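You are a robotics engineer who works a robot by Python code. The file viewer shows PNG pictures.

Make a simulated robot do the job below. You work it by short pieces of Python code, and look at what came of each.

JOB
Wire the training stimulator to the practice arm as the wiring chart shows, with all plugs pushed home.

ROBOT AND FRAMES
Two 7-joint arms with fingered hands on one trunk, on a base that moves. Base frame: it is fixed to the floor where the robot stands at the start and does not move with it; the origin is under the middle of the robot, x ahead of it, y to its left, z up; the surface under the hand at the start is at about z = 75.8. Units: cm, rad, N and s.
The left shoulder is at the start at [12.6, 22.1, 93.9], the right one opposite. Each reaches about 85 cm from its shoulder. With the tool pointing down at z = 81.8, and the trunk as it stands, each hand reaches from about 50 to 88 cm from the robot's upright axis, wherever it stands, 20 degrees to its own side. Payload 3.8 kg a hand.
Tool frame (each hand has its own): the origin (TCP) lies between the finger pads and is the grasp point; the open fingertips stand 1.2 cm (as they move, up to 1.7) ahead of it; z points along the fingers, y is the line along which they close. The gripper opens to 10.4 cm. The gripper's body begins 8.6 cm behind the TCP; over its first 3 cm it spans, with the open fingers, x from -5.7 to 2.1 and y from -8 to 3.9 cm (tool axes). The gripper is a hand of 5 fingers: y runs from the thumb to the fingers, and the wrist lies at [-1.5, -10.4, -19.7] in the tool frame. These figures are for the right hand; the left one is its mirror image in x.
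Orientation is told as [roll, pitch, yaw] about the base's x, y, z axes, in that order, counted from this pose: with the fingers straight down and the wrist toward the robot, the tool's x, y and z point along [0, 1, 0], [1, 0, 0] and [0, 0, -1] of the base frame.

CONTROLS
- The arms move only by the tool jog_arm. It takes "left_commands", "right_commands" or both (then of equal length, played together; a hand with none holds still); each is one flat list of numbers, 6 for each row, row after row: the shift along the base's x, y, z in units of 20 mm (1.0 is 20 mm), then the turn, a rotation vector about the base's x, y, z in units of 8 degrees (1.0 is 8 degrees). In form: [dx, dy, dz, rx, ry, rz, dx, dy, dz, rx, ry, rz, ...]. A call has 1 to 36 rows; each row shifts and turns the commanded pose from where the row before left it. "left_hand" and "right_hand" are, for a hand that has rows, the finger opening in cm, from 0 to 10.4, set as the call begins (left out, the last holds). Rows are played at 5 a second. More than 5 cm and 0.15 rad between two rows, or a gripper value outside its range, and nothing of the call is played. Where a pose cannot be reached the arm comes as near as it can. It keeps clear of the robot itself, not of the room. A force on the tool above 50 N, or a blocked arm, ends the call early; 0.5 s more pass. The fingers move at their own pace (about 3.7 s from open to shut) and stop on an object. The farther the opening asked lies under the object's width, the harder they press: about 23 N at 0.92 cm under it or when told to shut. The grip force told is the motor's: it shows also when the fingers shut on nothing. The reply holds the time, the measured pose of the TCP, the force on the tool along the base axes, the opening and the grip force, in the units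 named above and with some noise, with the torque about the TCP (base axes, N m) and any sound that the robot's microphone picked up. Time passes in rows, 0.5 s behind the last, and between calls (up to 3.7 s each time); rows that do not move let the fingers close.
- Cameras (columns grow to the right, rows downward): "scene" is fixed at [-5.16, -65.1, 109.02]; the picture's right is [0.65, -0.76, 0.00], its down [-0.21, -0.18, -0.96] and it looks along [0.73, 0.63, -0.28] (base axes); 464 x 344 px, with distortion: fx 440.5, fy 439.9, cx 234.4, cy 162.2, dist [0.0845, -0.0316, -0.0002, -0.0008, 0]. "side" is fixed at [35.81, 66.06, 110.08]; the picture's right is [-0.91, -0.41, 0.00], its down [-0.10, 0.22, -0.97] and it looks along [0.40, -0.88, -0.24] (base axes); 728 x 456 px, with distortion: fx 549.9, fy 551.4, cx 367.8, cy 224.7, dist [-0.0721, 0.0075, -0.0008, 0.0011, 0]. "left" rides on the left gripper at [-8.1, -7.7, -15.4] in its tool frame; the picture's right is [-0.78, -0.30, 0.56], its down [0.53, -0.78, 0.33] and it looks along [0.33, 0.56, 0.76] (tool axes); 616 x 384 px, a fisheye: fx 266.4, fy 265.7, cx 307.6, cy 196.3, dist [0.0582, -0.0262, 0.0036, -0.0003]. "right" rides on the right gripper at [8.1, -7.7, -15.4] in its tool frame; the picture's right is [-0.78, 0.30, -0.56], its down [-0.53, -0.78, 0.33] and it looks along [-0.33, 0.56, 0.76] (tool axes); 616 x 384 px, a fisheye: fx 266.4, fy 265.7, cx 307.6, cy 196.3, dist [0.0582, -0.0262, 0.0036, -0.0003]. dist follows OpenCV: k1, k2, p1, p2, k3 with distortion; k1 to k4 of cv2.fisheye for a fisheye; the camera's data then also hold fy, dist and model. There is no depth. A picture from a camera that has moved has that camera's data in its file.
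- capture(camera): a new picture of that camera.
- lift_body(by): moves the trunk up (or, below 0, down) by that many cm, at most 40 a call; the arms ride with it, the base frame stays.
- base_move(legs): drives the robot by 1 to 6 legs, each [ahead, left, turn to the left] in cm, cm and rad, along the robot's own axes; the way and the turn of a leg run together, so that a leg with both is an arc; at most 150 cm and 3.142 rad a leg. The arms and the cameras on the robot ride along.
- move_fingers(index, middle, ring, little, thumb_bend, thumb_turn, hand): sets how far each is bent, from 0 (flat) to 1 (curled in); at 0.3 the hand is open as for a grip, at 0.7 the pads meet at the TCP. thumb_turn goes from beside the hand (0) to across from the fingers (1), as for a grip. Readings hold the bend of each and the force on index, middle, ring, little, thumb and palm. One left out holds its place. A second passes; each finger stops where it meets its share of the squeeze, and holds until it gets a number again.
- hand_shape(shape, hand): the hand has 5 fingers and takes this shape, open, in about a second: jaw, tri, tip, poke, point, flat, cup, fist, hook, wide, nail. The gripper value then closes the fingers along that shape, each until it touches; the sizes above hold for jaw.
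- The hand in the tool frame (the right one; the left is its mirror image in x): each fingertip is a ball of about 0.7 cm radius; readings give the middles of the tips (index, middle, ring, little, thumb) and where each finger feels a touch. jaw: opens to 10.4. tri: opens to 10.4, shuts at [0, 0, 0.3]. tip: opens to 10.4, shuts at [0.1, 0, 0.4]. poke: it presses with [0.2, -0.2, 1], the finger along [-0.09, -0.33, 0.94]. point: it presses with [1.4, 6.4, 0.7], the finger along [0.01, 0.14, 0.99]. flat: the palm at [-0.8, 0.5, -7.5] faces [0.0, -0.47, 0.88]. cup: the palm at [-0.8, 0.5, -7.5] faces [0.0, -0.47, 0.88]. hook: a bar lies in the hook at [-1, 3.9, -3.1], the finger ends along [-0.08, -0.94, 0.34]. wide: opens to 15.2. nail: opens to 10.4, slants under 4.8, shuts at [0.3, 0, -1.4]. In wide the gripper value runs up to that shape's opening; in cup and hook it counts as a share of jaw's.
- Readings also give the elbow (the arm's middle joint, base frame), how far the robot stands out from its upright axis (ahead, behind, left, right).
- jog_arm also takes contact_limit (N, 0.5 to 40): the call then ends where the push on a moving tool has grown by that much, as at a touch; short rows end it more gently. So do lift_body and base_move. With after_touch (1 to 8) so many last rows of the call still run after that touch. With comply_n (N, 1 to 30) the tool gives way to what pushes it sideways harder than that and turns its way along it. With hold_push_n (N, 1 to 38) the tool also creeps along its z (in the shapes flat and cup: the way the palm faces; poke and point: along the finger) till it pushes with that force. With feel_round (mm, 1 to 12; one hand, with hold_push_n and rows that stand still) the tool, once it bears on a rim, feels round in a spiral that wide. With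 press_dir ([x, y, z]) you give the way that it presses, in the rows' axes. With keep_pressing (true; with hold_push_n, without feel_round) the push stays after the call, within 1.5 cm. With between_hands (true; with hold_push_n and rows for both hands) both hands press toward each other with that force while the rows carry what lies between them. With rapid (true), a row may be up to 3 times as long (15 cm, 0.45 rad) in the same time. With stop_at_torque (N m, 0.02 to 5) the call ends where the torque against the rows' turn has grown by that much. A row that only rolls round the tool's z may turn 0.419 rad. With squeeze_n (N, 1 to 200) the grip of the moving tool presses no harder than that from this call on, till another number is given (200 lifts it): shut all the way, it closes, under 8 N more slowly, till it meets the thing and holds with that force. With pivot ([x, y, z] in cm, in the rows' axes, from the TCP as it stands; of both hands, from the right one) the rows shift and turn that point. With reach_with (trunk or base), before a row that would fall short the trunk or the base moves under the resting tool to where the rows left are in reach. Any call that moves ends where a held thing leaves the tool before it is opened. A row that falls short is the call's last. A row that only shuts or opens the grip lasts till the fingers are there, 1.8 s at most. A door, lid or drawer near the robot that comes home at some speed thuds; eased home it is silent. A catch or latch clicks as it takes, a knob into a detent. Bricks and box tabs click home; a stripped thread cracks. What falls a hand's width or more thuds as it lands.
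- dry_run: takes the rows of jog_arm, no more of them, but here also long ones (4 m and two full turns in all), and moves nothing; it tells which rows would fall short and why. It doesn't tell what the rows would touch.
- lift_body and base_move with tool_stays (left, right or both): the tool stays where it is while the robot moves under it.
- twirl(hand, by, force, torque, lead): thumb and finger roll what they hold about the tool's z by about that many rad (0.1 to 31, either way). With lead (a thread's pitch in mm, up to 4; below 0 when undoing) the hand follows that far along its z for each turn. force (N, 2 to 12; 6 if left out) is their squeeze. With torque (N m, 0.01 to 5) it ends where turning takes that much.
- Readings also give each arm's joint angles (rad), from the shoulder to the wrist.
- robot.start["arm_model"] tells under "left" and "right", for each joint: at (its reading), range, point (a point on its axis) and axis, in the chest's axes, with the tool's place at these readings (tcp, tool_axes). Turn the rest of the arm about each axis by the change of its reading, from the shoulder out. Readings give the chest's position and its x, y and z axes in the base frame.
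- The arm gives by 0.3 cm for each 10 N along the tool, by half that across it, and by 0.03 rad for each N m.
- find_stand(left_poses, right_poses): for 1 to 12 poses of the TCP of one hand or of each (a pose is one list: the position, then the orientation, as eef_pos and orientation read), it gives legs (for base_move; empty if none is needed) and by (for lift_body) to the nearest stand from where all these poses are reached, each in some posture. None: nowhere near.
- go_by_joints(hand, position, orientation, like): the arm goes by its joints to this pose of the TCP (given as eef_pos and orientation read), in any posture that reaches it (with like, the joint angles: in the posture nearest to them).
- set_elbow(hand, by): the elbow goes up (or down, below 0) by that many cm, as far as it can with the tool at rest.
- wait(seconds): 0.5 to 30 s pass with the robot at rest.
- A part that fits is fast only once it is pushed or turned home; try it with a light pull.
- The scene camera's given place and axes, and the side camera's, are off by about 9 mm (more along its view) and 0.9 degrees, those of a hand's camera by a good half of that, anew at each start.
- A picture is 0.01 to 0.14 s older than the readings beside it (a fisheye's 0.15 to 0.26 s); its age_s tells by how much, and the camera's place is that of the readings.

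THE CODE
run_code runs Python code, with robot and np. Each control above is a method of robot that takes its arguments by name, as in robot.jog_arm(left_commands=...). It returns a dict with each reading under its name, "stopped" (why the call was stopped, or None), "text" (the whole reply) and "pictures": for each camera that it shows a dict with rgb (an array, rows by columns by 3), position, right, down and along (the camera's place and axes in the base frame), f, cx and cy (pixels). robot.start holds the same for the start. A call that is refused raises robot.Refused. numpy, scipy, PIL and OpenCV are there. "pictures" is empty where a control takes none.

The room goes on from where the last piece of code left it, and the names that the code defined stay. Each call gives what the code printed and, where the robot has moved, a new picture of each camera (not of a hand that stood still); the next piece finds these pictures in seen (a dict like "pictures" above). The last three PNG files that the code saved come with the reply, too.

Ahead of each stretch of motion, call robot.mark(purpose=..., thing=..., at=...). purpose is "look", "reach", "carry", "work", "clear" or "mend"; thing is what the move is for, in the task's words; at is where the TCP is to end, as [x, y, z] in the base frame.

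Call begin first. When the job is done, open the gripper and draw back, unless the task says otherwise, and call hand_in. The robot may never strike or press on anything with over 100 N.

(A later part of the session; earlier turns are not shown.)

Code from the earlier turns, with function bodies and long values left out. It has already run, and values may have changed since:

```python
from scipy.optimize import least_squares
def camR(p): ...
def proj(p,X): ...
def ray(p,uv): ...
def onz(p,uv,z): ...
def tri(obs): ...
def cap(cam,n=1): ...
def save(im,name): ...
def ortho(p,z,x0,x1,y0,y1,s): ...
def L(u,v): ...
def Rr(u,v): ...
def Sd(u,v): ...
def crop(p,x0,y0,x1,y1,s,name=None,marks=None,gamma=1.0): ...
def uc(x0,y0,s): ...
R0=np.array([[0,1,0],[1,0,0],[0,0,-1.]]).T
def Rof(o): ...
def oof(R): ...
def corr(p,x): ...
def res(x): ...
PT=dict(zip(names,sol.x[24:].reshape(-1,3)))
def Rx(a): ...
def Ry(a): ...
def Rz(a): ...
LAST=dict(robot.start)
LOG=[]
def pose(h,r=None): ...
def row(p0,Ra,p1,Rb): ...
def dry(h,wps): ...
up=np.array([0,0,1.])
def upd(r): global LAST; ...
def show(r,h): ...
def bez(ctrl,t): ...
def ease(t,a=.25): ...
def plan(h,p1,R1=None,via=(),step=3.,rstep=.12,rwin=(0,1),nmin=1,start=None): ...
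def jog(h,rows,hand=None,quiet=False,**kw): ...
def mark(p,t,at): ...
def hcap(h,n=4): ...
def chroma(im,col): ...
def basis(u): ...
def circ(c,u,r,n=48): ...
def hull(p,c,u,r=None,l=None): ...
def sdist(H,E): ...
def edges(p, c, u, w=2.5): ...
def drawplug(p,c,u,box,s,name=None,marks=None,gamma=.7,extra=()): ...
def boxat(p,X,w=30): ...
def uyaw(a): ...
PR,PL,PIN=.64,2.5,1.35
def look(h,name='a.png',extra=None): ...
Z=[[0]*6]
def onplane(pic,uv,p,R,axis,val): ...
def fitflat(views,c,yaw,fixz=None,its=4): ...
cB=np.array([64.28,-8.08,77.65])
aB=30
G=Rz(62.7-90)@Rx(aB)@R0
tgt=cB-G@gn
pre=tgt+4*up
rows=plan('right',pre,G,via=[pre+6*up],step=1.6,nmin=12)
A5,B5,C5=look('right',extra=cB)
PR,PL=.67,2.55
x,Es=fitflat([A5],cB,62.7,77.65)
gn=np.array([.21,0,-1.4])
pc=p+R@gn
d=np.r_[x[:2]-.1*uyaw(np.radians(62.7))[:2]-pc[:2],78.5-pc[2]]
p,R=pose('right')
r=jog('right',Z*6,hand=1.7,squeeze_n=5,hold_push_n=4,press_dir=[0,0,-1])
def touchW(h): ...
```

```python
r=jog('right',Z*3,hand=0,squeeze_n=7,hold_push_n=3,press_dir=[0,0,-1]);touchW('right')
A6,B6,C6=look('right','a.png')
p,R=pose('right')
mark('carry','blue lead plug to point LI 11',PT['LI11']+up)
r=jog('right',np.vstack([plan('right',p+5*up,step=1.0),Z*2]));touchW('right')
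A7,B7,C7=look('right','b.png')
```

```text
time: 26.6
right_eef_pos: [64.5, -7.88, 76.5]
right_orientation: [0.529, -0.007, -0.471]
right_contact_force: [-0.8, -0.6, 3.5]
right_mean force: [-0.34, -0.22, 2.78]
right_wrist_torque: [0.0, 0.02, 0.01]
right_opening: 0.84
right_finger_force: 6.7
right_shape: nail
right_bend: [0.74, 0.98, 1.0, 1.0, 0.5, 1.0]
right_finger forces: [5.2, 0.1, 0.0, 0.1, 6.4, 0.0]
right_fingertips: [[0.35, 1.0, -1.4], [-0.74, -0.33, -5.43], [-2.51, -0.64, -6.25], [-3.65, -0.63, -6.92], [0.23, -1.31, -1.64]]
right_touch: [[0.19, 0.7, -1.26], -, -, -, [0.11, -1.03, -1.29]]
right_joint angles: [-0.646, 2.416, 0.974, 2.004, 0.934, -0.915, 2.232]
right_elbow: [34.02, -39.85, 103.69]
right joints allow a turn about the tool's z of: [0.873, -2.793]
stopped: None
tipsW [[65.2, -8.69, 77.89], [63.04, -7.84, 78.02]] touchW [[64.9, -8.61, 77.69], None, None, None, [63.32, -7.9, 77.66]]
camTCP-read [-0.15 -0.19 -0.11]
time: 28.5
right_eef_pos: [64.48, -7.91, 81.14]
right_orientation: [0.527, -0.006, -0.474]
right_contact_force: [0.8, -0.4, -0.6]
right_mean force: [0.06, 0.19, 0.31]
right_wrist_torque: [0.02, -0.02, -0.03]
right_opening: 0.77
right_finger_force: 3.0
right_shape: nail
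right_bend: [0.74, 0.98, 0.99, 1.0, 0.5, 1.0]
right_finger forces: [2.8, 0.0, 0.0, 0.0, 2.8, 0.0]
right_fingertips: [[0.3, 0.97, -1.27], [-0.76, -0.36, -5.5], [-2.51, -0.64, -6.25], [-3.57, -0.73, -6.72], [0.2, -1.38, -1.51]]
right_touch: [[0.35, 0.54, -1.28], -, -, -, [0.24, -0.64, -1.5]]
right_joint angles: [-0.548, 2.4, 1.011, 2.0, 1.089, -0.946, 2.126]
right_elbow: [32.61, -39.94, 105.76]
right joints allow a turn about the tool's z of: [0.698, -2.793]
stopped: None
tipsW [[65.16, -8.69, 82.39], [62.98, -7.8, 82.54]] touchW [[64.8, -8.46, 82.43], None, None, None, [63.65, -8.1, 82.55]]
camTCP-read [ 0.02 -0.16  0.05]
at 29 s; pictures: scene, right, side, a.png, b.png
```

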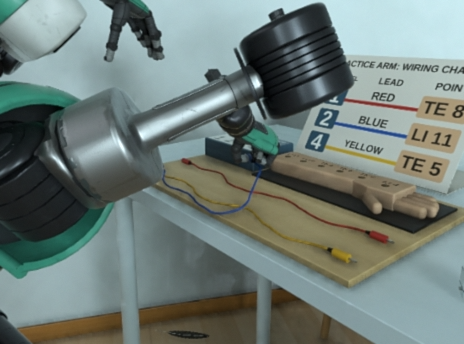

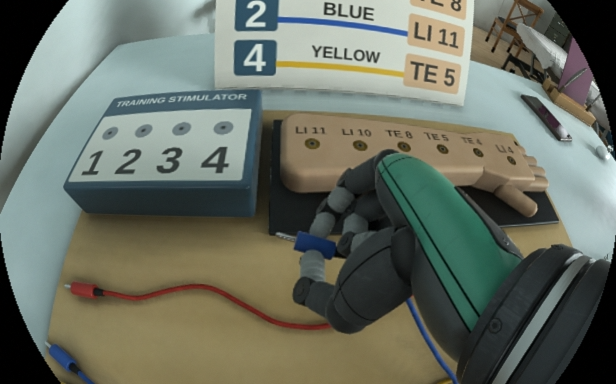

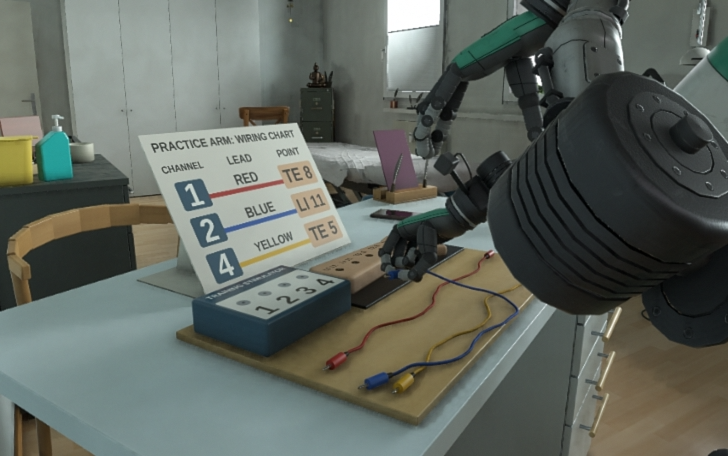

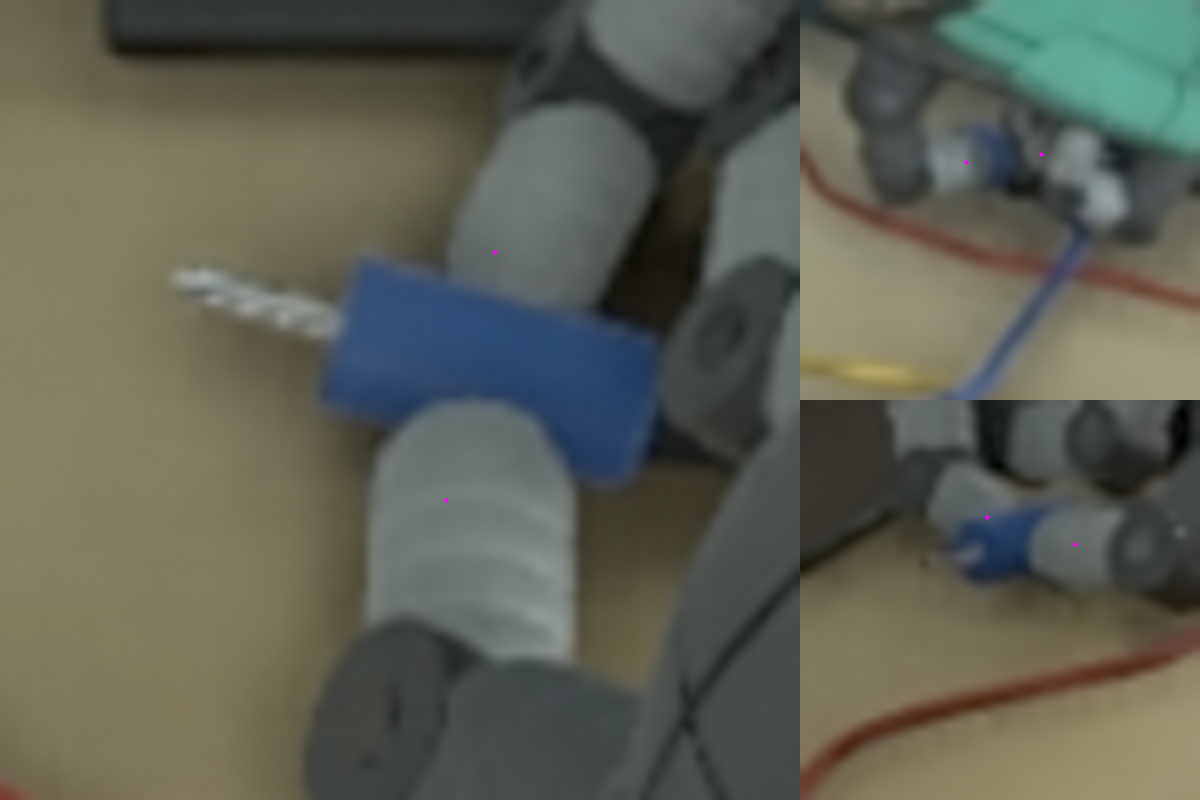

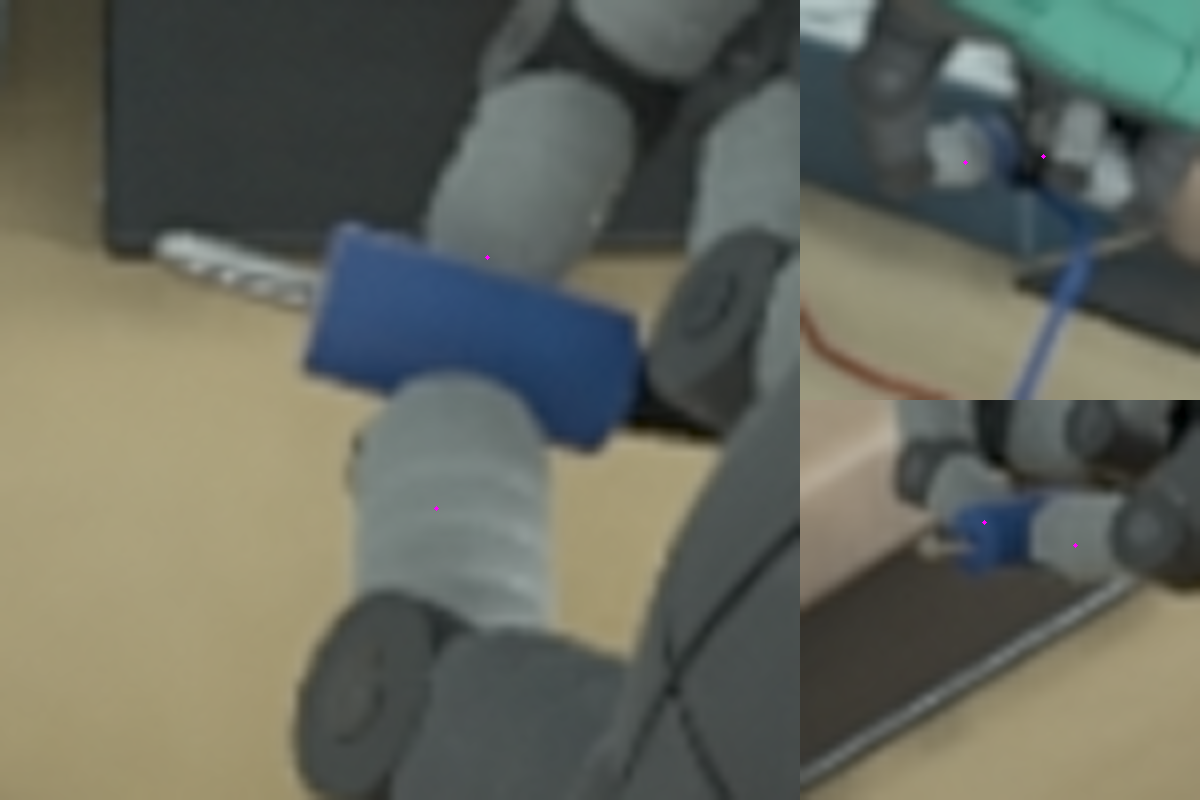

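```python
aB=28
ut=np.array([np.cos(np.radians(aB)),0,np.sin(np.radians(aB))]);ct=np.array([.25,-.05,-1.4]);tipt=ct+ut*(PL/2+PIN)
I=Rz(75)@Rx(aB-90)@R0;print(I@ut)
hov=PT['LI11']+1.0*up-I@tipt
p,R=pose('right')
rows=plan('right',hov,I,via=[p+6*up,hov+4*up],step=2.,rstep=.12,rwin=(0,.95));print(len(rows),hov)
t=robot.dry_run(right_commands=[float(v) for v in rows.ravel()])['text'];print(t)
if t.startswith('every'):
    mark('carry','blue lead plug to point LI 11',hov-2.3*up)
    r=jog('right',np.vstack([rows,Z*2]),hand=0,squeeze_n=8);touchW('right')
    A8,B8,C8=look('right',extra=[PT['LI11'],pose('right')[0]+pose('right')[1]@tipt])
```

```text
[-1.47536235e-16  3.05609065e-17 -1.00000000e+00]
31 [ 76.39226498 -10.6206367   84.22769012]
every row is in reach
right fingertips at the last pose, as now bent (base frame): [[75.4, -9.3, 84.6], [71.9, -9.8, 87.5], [72.0, -10.1, 89.3], [72.1, -10.2, 90.5], [74.6, -11.5, 84.7]]
time: 35.2
right_eef_pos: [76.31, -10.67, 84.22]
right_orientation: [-1.086, -0.005, 1.299]
right_contact_force: [0.2, 0.5, -1.5]
right_mean force: [0.3, -0.33, -0.15]
right_wrist_torque: [0.01, -0.02, -0.02]
right_opening: 0.84
right_finger_force: 3.4
right_shape: nail
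right_bend: [0.75, 0.98, 0.99, 1.0, 0.5, 1.0]
right_finger forces: [3.5, 0.1, 0.0, 0.0, 3.6, 0.1]
right_fingertips: [[0.17, 0.95, -1.35], [-0.8, -0.34, -5.47], [-2.51, -0.64, -6.25], [-3.57, -0.73, -6.72], [0.2, -1.38, -1.51]]
right_touch: [[0.31, 0.58, -1.39], -, -, -, [0.32, -0.67, -1.49]]
right_joint angles: [-0.665, 2.463, 0.976, 1.714, 0.581, -0.414, 0.222]
right_elbow: [34.67, -38.49, 103.67]
right joints allow a turn about the tool's z of: [1.396, -0.175]
stopped: None
tipsW [[75.34, -9.42, 84.7], [74.56, -11.62, 84.74]] touchW [[75.14, -9.74, 84.6], None, None, None, [74.72, -10.92, 84.63]]
camTCP-read [-0.03 -0.02  0.07]
at 35 s; pictures: scene, right, side, a.png
```

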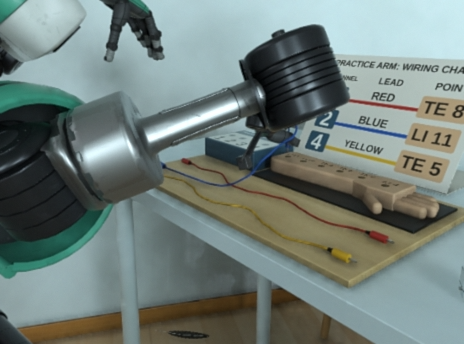

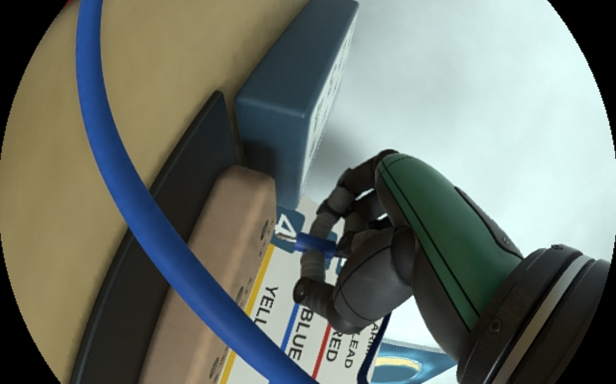

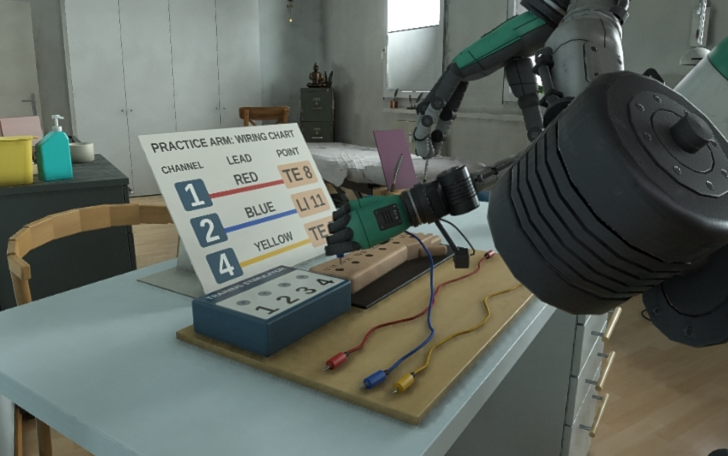

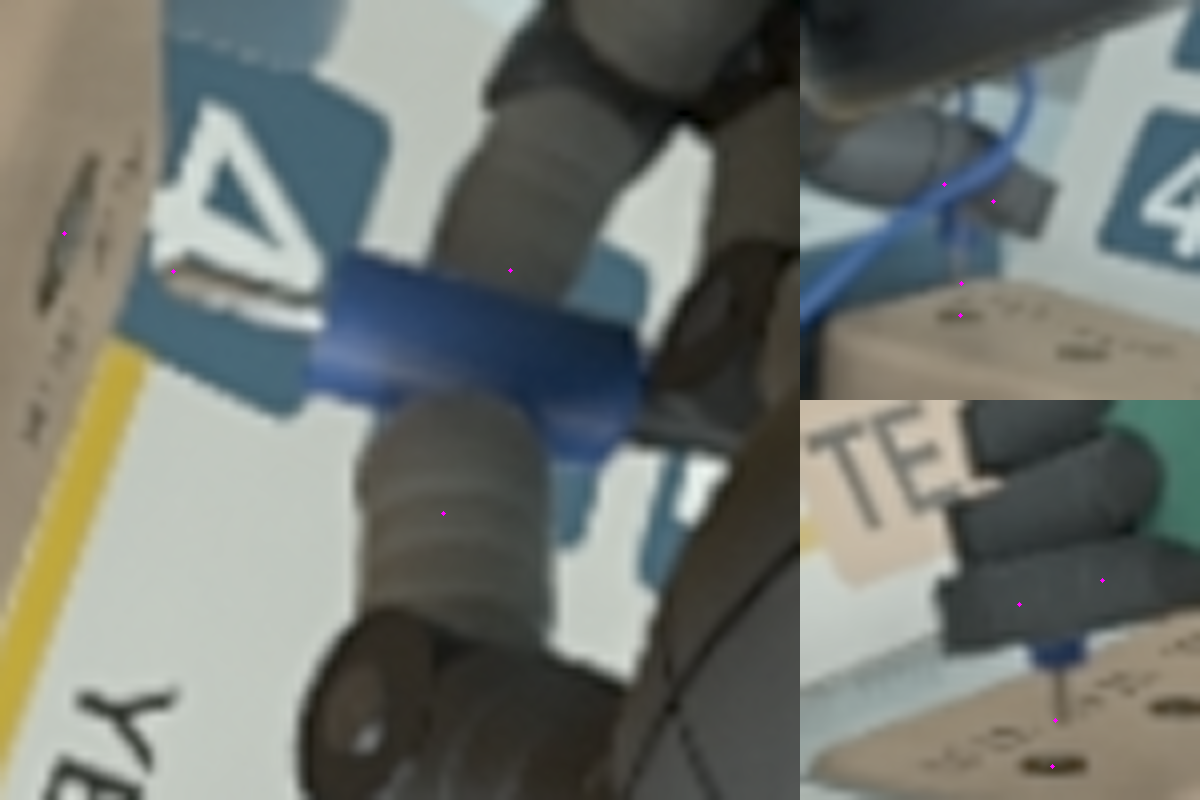

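```python
def clk(views,pc,cl):
    # clicks in the 'look' sheet -> observations
    out=[]
    for v,w,off,c in zip(views,(50,25,25),((0,0),(800,0),(800,400)),cl):
        if c is None: continue
        b=boxat(v,pc,w);out.append((v,np.array(uc(b[0],b[1],8)(c[0]-off[0],c[1]-off[1]))))
    return out
def triw(obs):
    X0=tri(obs)[0];s=least_squares(lambda X:np.concatenate([proj(v,X)[0]-u for v,u in obs]),X0);return s.x,s.fun.round(1)
p,R=pose('right')
T,e=triw(clk((A8,B8,C8),p,[(163,268),(961,284),(1062,722)]));print(T,e)
So,e=triw(clk((A8,B8,C8),p,[(69,232),(960,316),(1054,766)]));print(So,e)
d=So-T;print(d)
mark('work','blue lead plug into point LI 11',p+[d[0],d[1],d[2]-PIN])
jog('right',plan('right',p+[d[0],d[1],d[2]+.35],step=.5),quiet=True)
r=jog('right',[[0,0,-.06,0,0,0]]*14,contact_limit=3);touchW('right')
A9,B9,C9=look('right',extra=[So,pose('right')[0]+pose('right')[1]@tipt])
```

```text
[ 74.88157712 -10.37604084  81.96602132] [ 0.1  0.1 -0.2  0.2 -0.1  0.2]
[ 75.02779739 -10.30838044  81.0797452 ] [-0.1 -0.  -0.1 -0.2 -0.  -0.2]
[ 0.14622028  0.0676604  -0.88627612]
time: 38.5
right_eef_pos: [76.45, -10.58, 82.84]
right_orientation: [-1.086, -0.005, 1.299]
right_contact_force: [0.2, -0.6, 2.1]
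right_wrist_torque: [-0.01, 0.03, 0.04]
right_opening: 0.76
right_finger_force: 7.4
right_shape: nail
right_bend: [0.75, 1.0, 1.0, 1.0, 0.5, 1.0]
right_finger forces: [6.6, 0.0, 0.0, 0.0, 6.7, 0.0]
right_fingertips: [[0.43, 1.06, -1.47], [-0.83, -0.31, -5.82], [-2.55, -0.33, -6.45], [-3.69, -0.54, -7.04], [0.3, -1.2, -1.64]]
right_touch: [[0.28, 0.56, -1.47], -, -, -, [0.28, -0.64, -1.48]]
right_joint angles: [-0.712, 2.461, 0.995, 1.705, 0.527, -0.419, 0.246]
right_elbow: [34.89, -38.35, 102.46]
right joints allow a turn about the tool's z of: [1.222, -0.175]
stopped in row 10 (right hand): the force on the tool changed by as much as was asked; the commanded pose now lies on the row's line, as far along as the tool got
stopped: stopped in row 10 (right hand): the force on the tool changed by as much as was asked; the commanded pose now lies on the row's line, as far along as the tool got
tipsW [[75.29, -9.16, 83.15], [74.59, -11.31, 83.33]] touchW [[75.22, -9.66, 83.28], None, None, None, [74.89, -10.81, 83.28]]
camTCP-read [ 0.04 -0.03 -0.06]
at 38 s; pictures: scene, right, side, a.png
```

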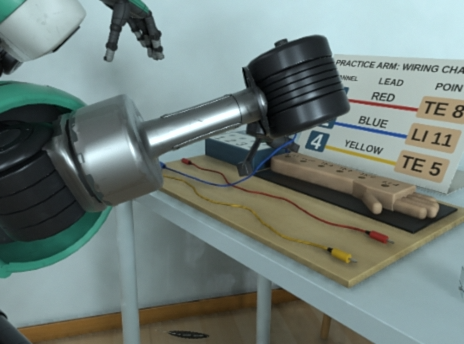

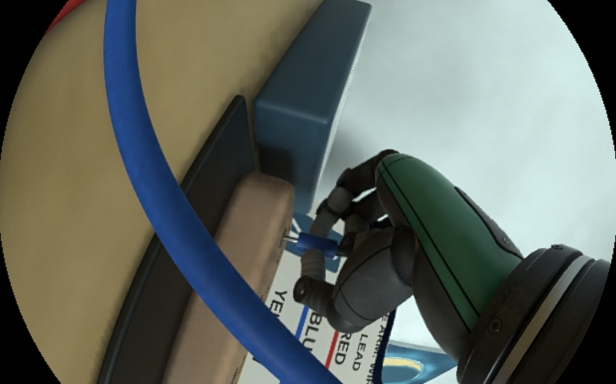

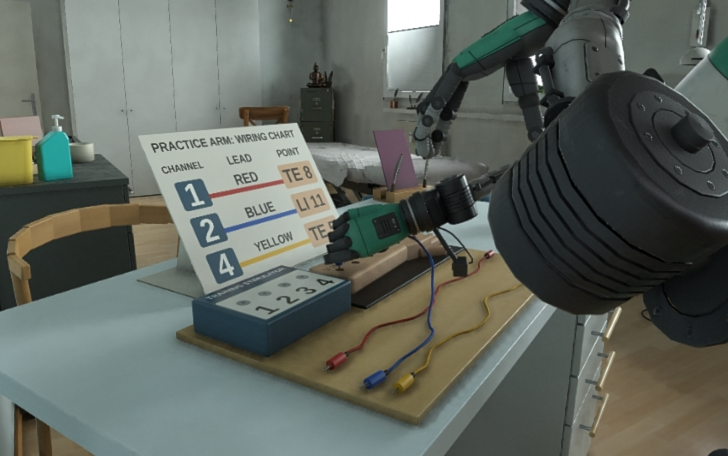

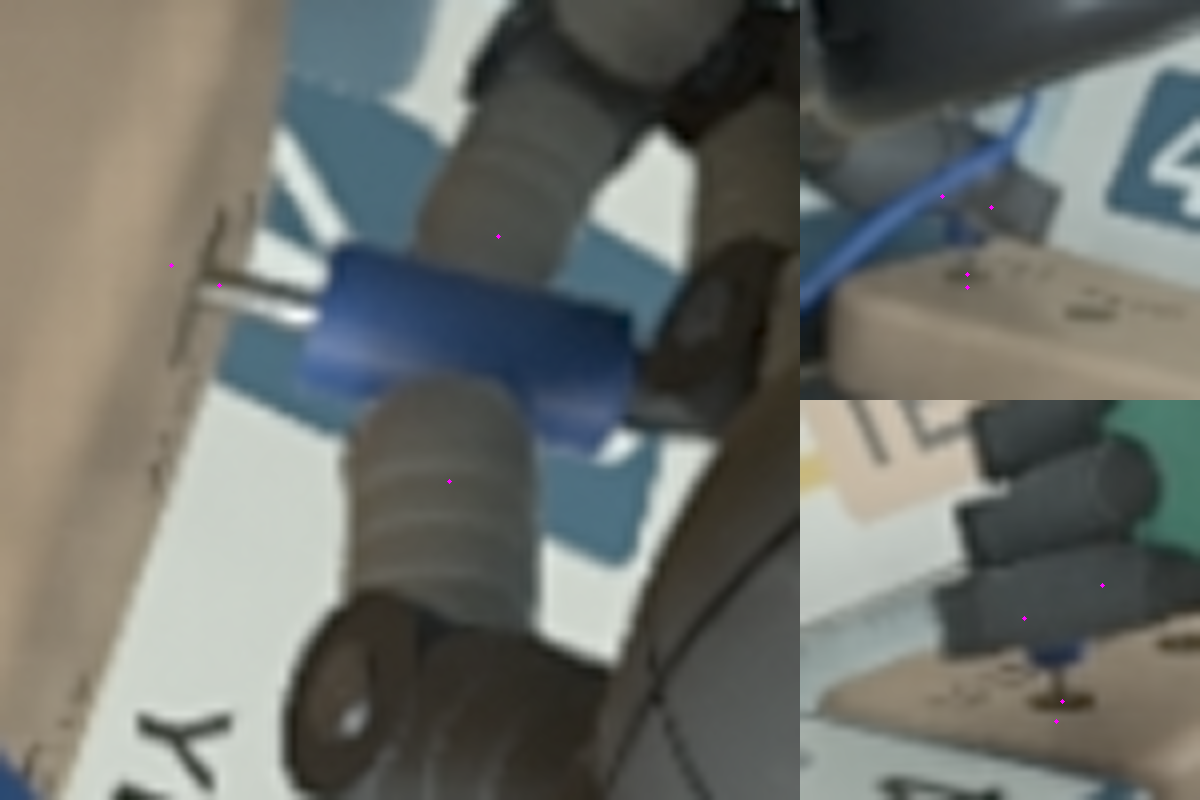

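```python
r=jog('right',Z+[[0,0,-.06,0,0,0]]*11+Z*2,hand=0,squeeze_n=14,contact_limit=12);touchW('right')
A9,B9,C9=look('right',extra=[So])
```

```text
time: 41.4
right_eef_pos: [76.42, -10.56, 82.26]
right_orientation: [-1.086, -0.005, 1.299]
right_contact_force: [-0.1, -1.8, 11.6]
right_mean force: [-0.11, -1.64, 11.8]
right_wrist_torque: [0.07, 0.19, -0.01]
right_opening: 0.71
right_finger_force: 14.0
right_shape: nail
right_bend: [0.75, 1.0, 1.0, 1.0, 0.5, 1.0]
right_finger forces: [11.6, 0.0, 0.1, 0.0, 13.9, 0.0]
right_fingertips: [[0.43, 1.06, -1.47], [-0.74, -0.16, -5.89], [-2.45, -0.44, -6.62], [-3.69, -0.54, -7.04], [0.09, -1.2, -1.53]]
right_touch: [[0.25, 0.56, -1.36], -, -, -, [0.2, -0.71, -1.5]]
right_joint angles: [-0.737, 2.457, 1.004, 1.703, 0.497, -0.421, 0.26]
right_elbow: [35.5, -38.94, 101.81]
right joints allow a turn about the tool's z of: [1.222, -0.175]
stopped: None
tipsW [[75.26, -9.14, 82.57], [74.75, -11.34, 82.89]] touchW [[75.3, -9.67, 82.68], None, None, None, [74.86, -10.87, 82.78]]
camTCP-read [-0.12 -0.1  -0.18]
at 41 s; pictures: scene, right, side, a.png
```

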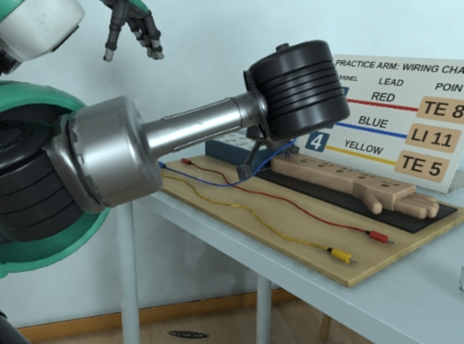

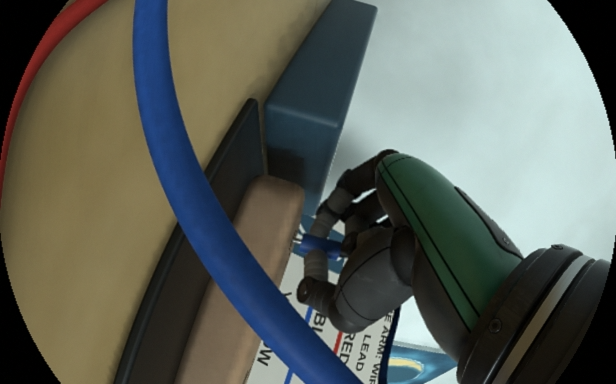

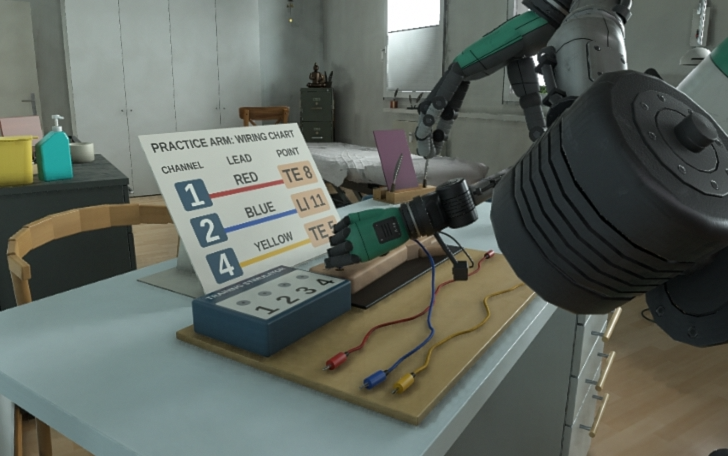

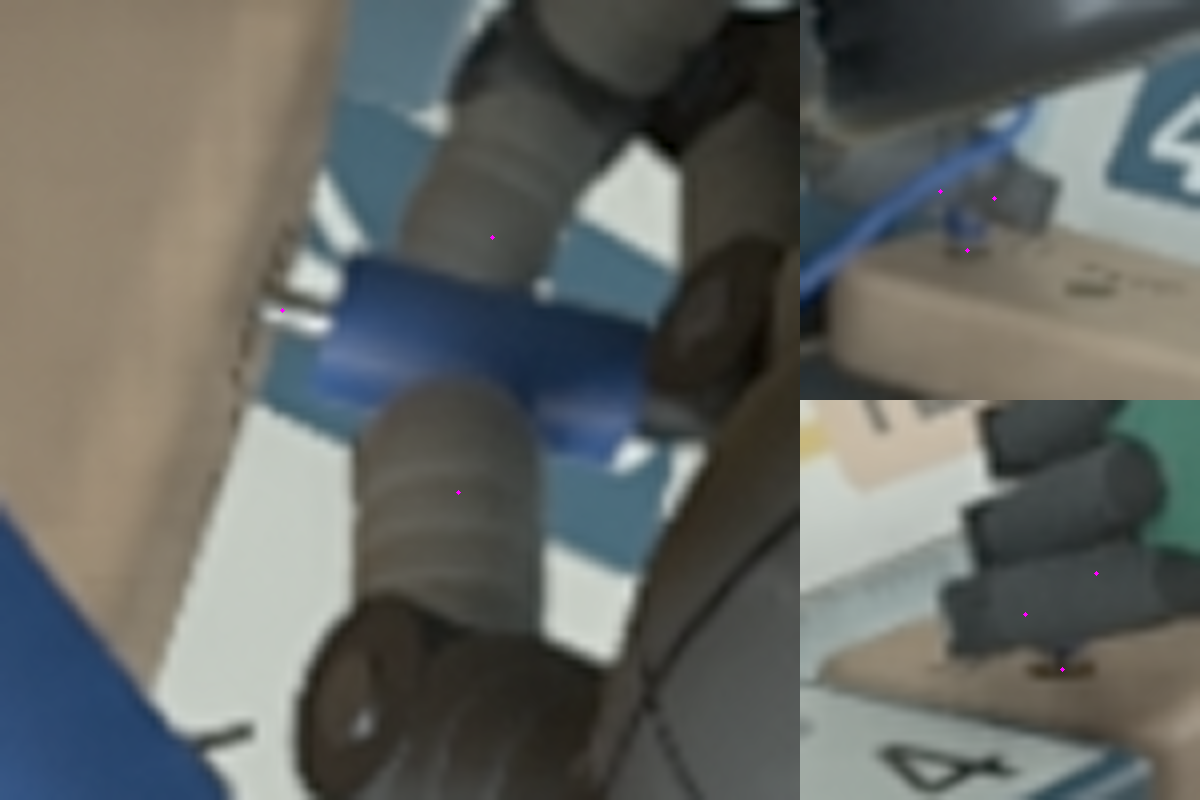

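```python
r=jog('right',Z+[[0,0.005,-.06,0,0,0]]*6+Z*2,hand=0,squeeze_n=22,contact_limit=12);touchW('right')
A9,B9,C9=look('right',extra=[So])
```

```text
time: 43.4
right_eef_pos: [76.48, -10.62, 81.89]
right_orientation: [-1.091, -0.008, 1.301]
right_contact_force: [-0.4, -3.7, 19.3]
right_mean force: [-0.15, -3.53, 19.5]
right_wrist_torque: [0.14, 0.22, 0.05]
right_opening: 0.72
right_finger_force: 21.6
right_shape: nail
right_bend: [0.75, 1.0, 1.0, 1.0, 0.5, 1.0]
right_finger forces: [18.2, 0.0, 0.0, 0.0, 22.8, 0.0]
right_fingertips: [[0.46, 0.96, -1.39], [-0.74, -0.16, -5.89], [-2.45, -0.44, -6.62], [-3.69, -0.54, -7.04], [-0.08, -1.06, -1.68]]
right_touch: [[0.43, 0.49, -1.21], -, -, -, [0.07, -0.72, -1.56]]
right_joint angles: [-0.754, 2.457, 1.014, 1.696, 0.475, -0.421, 0.269]
right_elbow: [35.44, -38.59, 101.84]
right joints allow a turn about the tool's z of: [1.222, -0.175]
stopped: None
tipsW [[75.34, -9.31, 82.13], [74.79, -11.26, 82.73]] touchW [[75.38, -9.81, 82.07], None, None, None, [74.92, -10.94, 82.54]]
camTCP-read [-0.04  0.12  0.07]
at 43 s; pictures: scene, side, a.png
```

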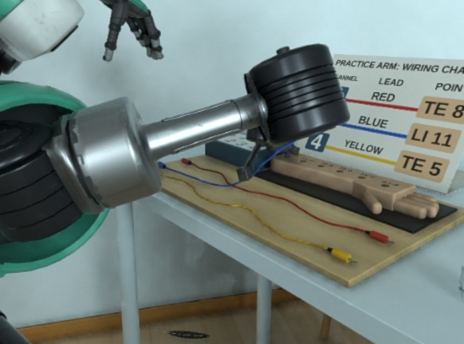

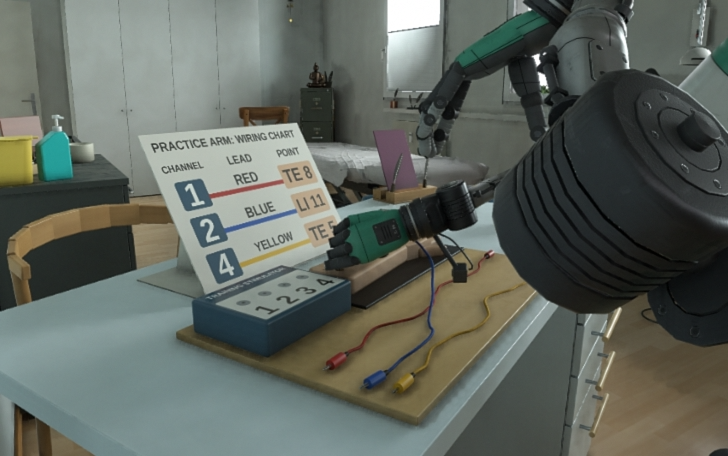

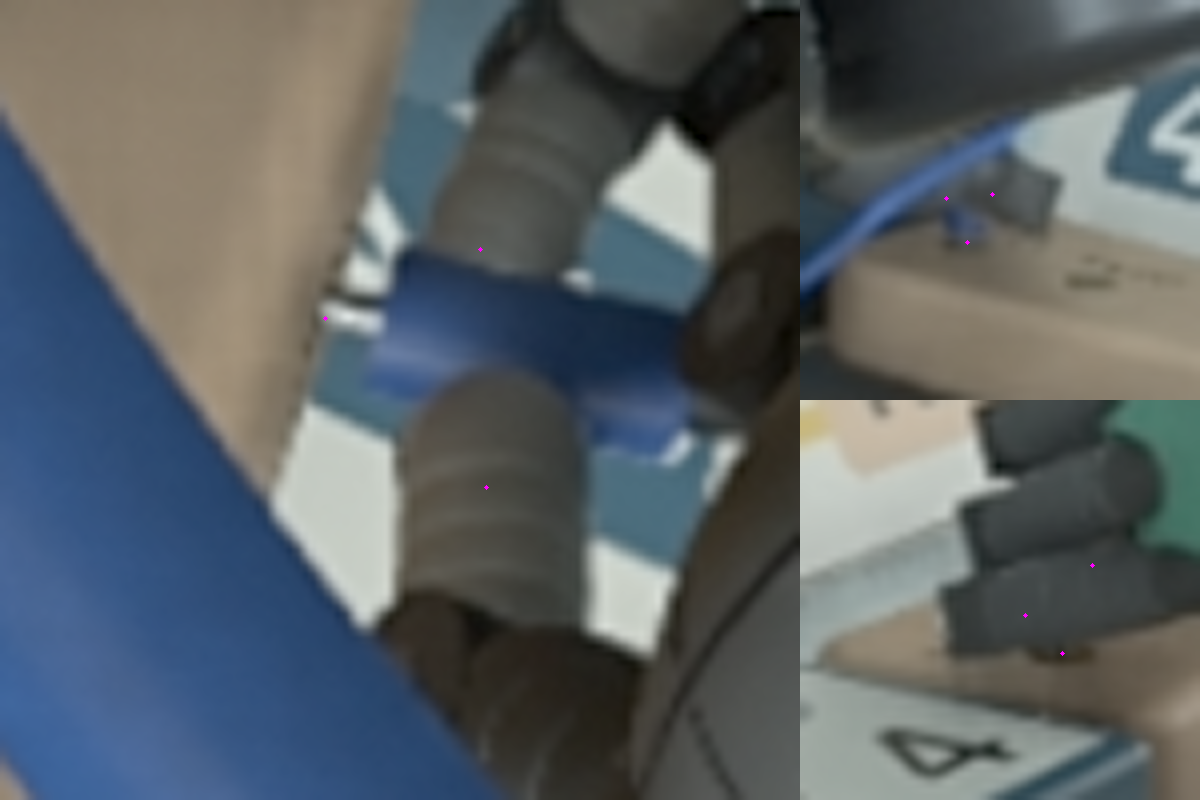

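```python
def wrench(h,X):
    p,R=pose(h);F=np.array(LOG[-1].get(h+'_mean force',LAST[h+'_contact_force']));M=np.array(LAST[h+'_wrist_torque'])-np.cross((X-p)/100,F);print('F',F,'M at socket',M.round(3))
def brief(r,h):
    print('t',r['time'],r[h+'_eef_pos'],r[h+'_orientation'],'F',r[h+'_contact_force'],r.get(h+'_mean force'),'open',r[h+'_opening'],r[h+'_finger_force'],r[h+'_finger forces'],'touch',r.get(h+'_touch'),'| stop:',r['stopped'])
    for l in r['text'].split('\n'):
        if not l.startswith(('left','right','time','chest','stands','trunk','robot x','stopped')): print('  >>',l)
p,R=pose('right');piv=[float(v) for v in np.array([75.15,-10.37,82.3])-p]
r=jog('right',[[0,-.025,0,.1,-.03,0]]*4+Z*2,pivot=piv,quiet=True);brief(r,'right');touchW('right');wrench('right',So)
A9,B9,C9=look('right',extra=[So])
```

```text
t 44.7 [76.48, -10.63, 81.5] [-1.091, -0.065, 1.302] F [0.2, -0.1, 11.5] [-0.02, -0.94, 11.43] open 0.68 22.1 [19.5, 0.0, 0.0, 0.1, 21.7, 0.1] touch [[0.24, 0.47, -1.43], None, None, None, [0.13, -0.66, -1.4]] | stop: None
  >> heard: snap
tipsW [[75.34, -9.34, 81.8], [74.78, -11.32, 82.28]] touchW [[75.27, -9.84, 81.98], None, None, None, [75.04, -10.95, 81.99]]
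F [-0.02 -0.94 11.43] M at socket [ 0.047 -0.016 -0.004]
camTCP-read [-0.04 -0.12  0.05]
at 45 s; pictures: scene, right, side, a.png
```

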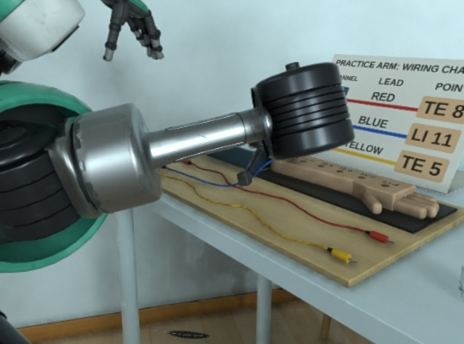

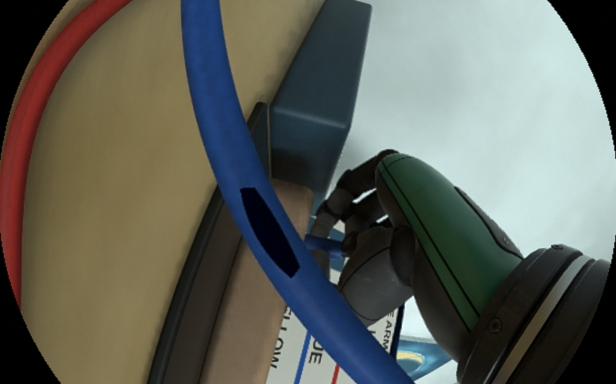

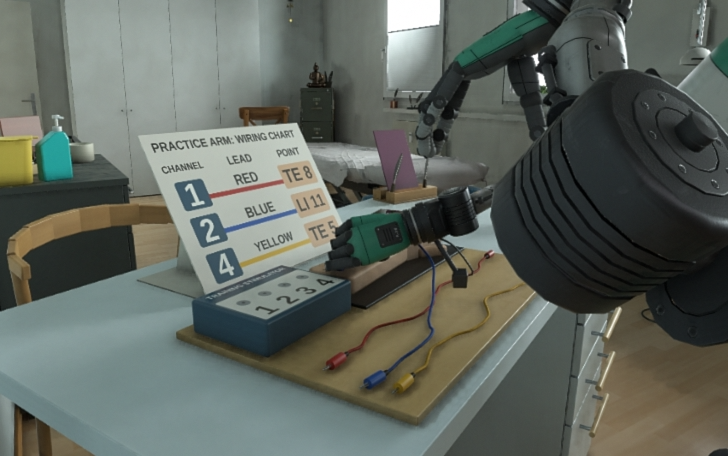

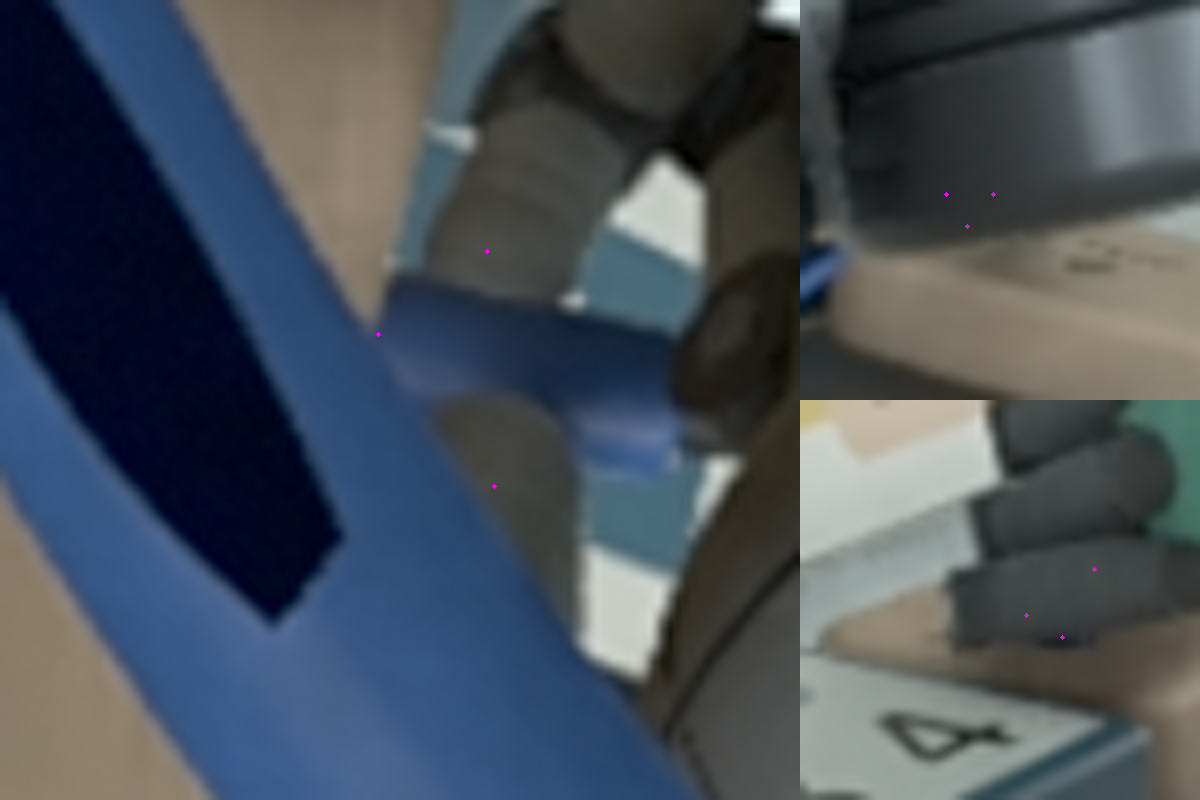

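```python
mark('work','light pull on the blue plug in LI 11',pose('right')[0]+.4*up)
r=jog('right',[[0,0,.09,0,0,0]]*4+Z*2,quiet=True);brief(r,'right')
if r['right_mean force'][2]>-1.2:
    dz=min((r['right_mean force'][2]+2.2)*.06,.35)
    r=jog('right',[[0,0,dz/4,0,0,0]]*2+Z*2,quiet=True);brief(r,'right')
touchW('right')
A9,B9,C9=look('right',extra=[So])
Lc=hcap('left');crop(Lc,300,0,616,290,4,'b.png',gamma=.7)
```

```text
t 46.0 [76.52, -10.61, 81.67] [-1.085, -0.061, 1.3] F [0.0, -1.4, 3.2] [-0.11, -0.92, 3.01] open 0.64 21.8 [19.8, 0.0, 0.1, 0.0, 22.1, 0.1] touch [[0.28, 0.52, -1.41], None, None, None, [0.16, -0.69, -1.49]] | stop: None
t 47.3 [76.37, -10.54, 81.79] [-1.085, -0.061, 1.3] F [-1.9, 0.3, -1.9] [-1.18, -0.16, -1.62] open 0.59 15.7 [9.5, 0.1, 0.0, 0.1, 10.1, 0.0] touch [[0.3, 0.52, -1.43], None, None, None, [0.14, -0.73, -1.55]] | stop: None
tipsW [[75.31, -9.34, 82.18], [74.73, -11.4, 82.34]] touchW [[75.15, -9.69, 82.22], None, None, None, [74.78, -10.89, 82.34]]
camTCP-read [-0.01 -0.21 -0.05]
at 47 s; pictures: scene, side, a.png, b.png
```

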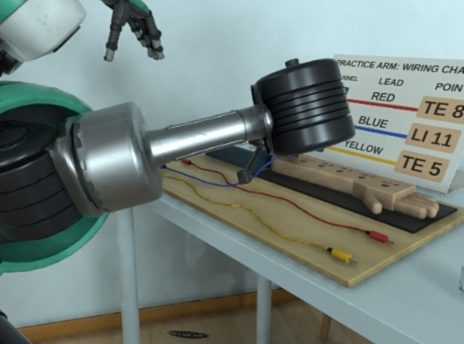

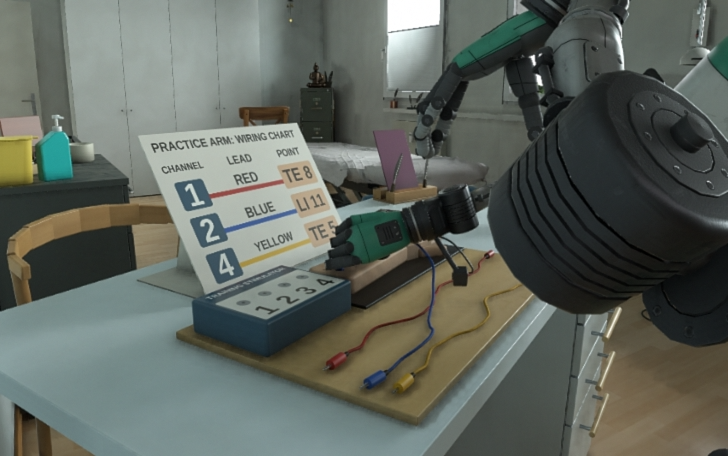

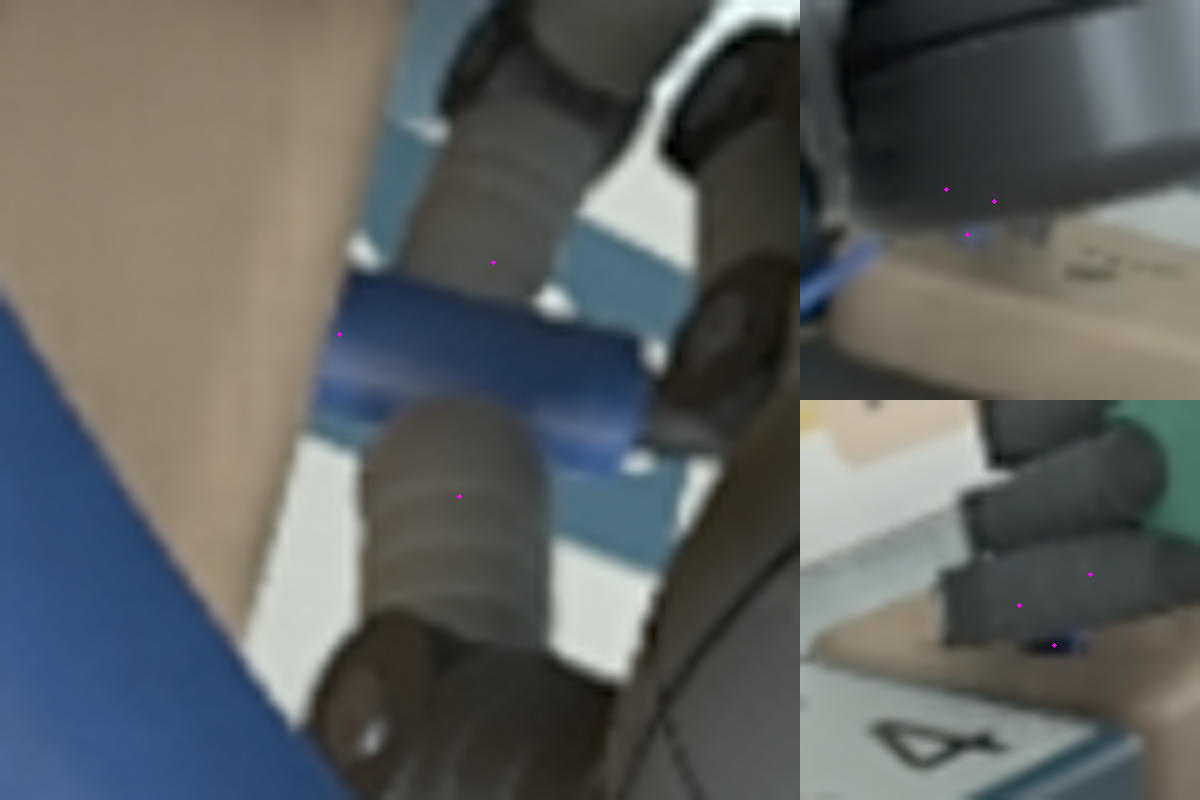

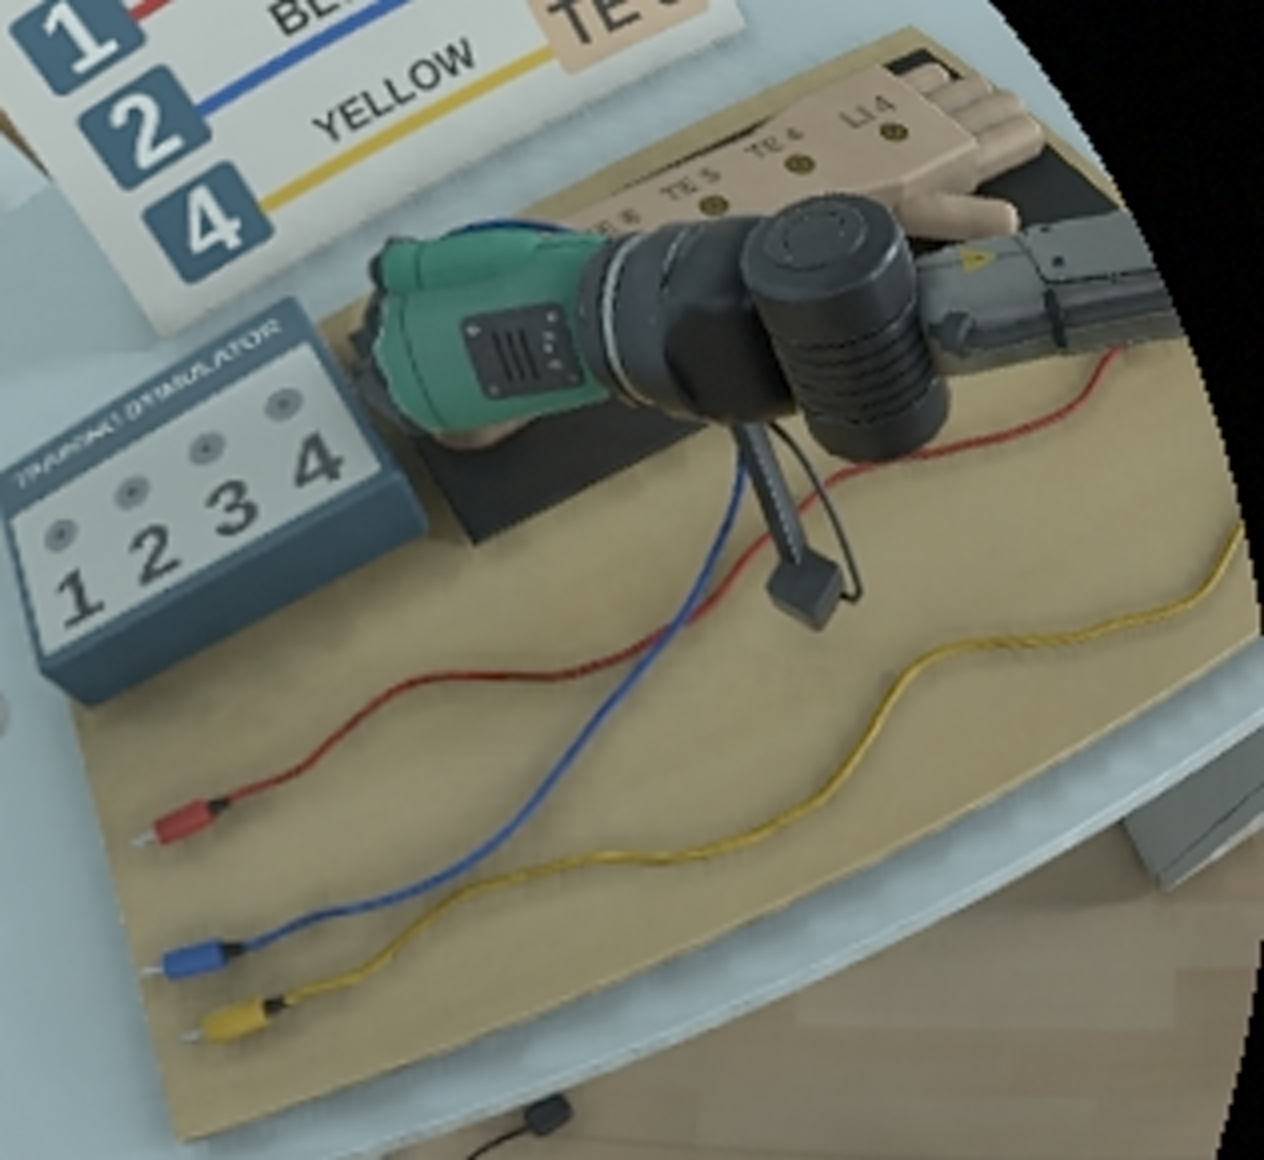

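```python
p,R=pose('right')
q=p+[-13,-1,10]
mark('clear','blue lead plug in LI 11',q)
rows=plan('right',q,R,via=[p+[-9,.3,3]],step=2.2)
r=jog('right',np.vstack([Z*5,rows]),hand=3.2,squeeze_n=7,quiet=True);brief(r,'right')
A9=hcap('right');C9=hcap('side');Lc=hcap('left');crop(Lc,300,0,616,290,4,'b.png',gamma=.7);crop(C9,280,180,480,330,6,'a.png',gamma=.7)
```

```text
t 51.9 [63.42, -11.73, 91.86] [-1.084, -0.06, 1.3] F [-0.3, -0.4, -0.1] None open 3.21 0.1 [0.1, 0.0, 0.1, 0.1, 0.0, 0.0] touch None | stop: None
at 52 s; pictures: scene, right, side, b.png, a.png
```

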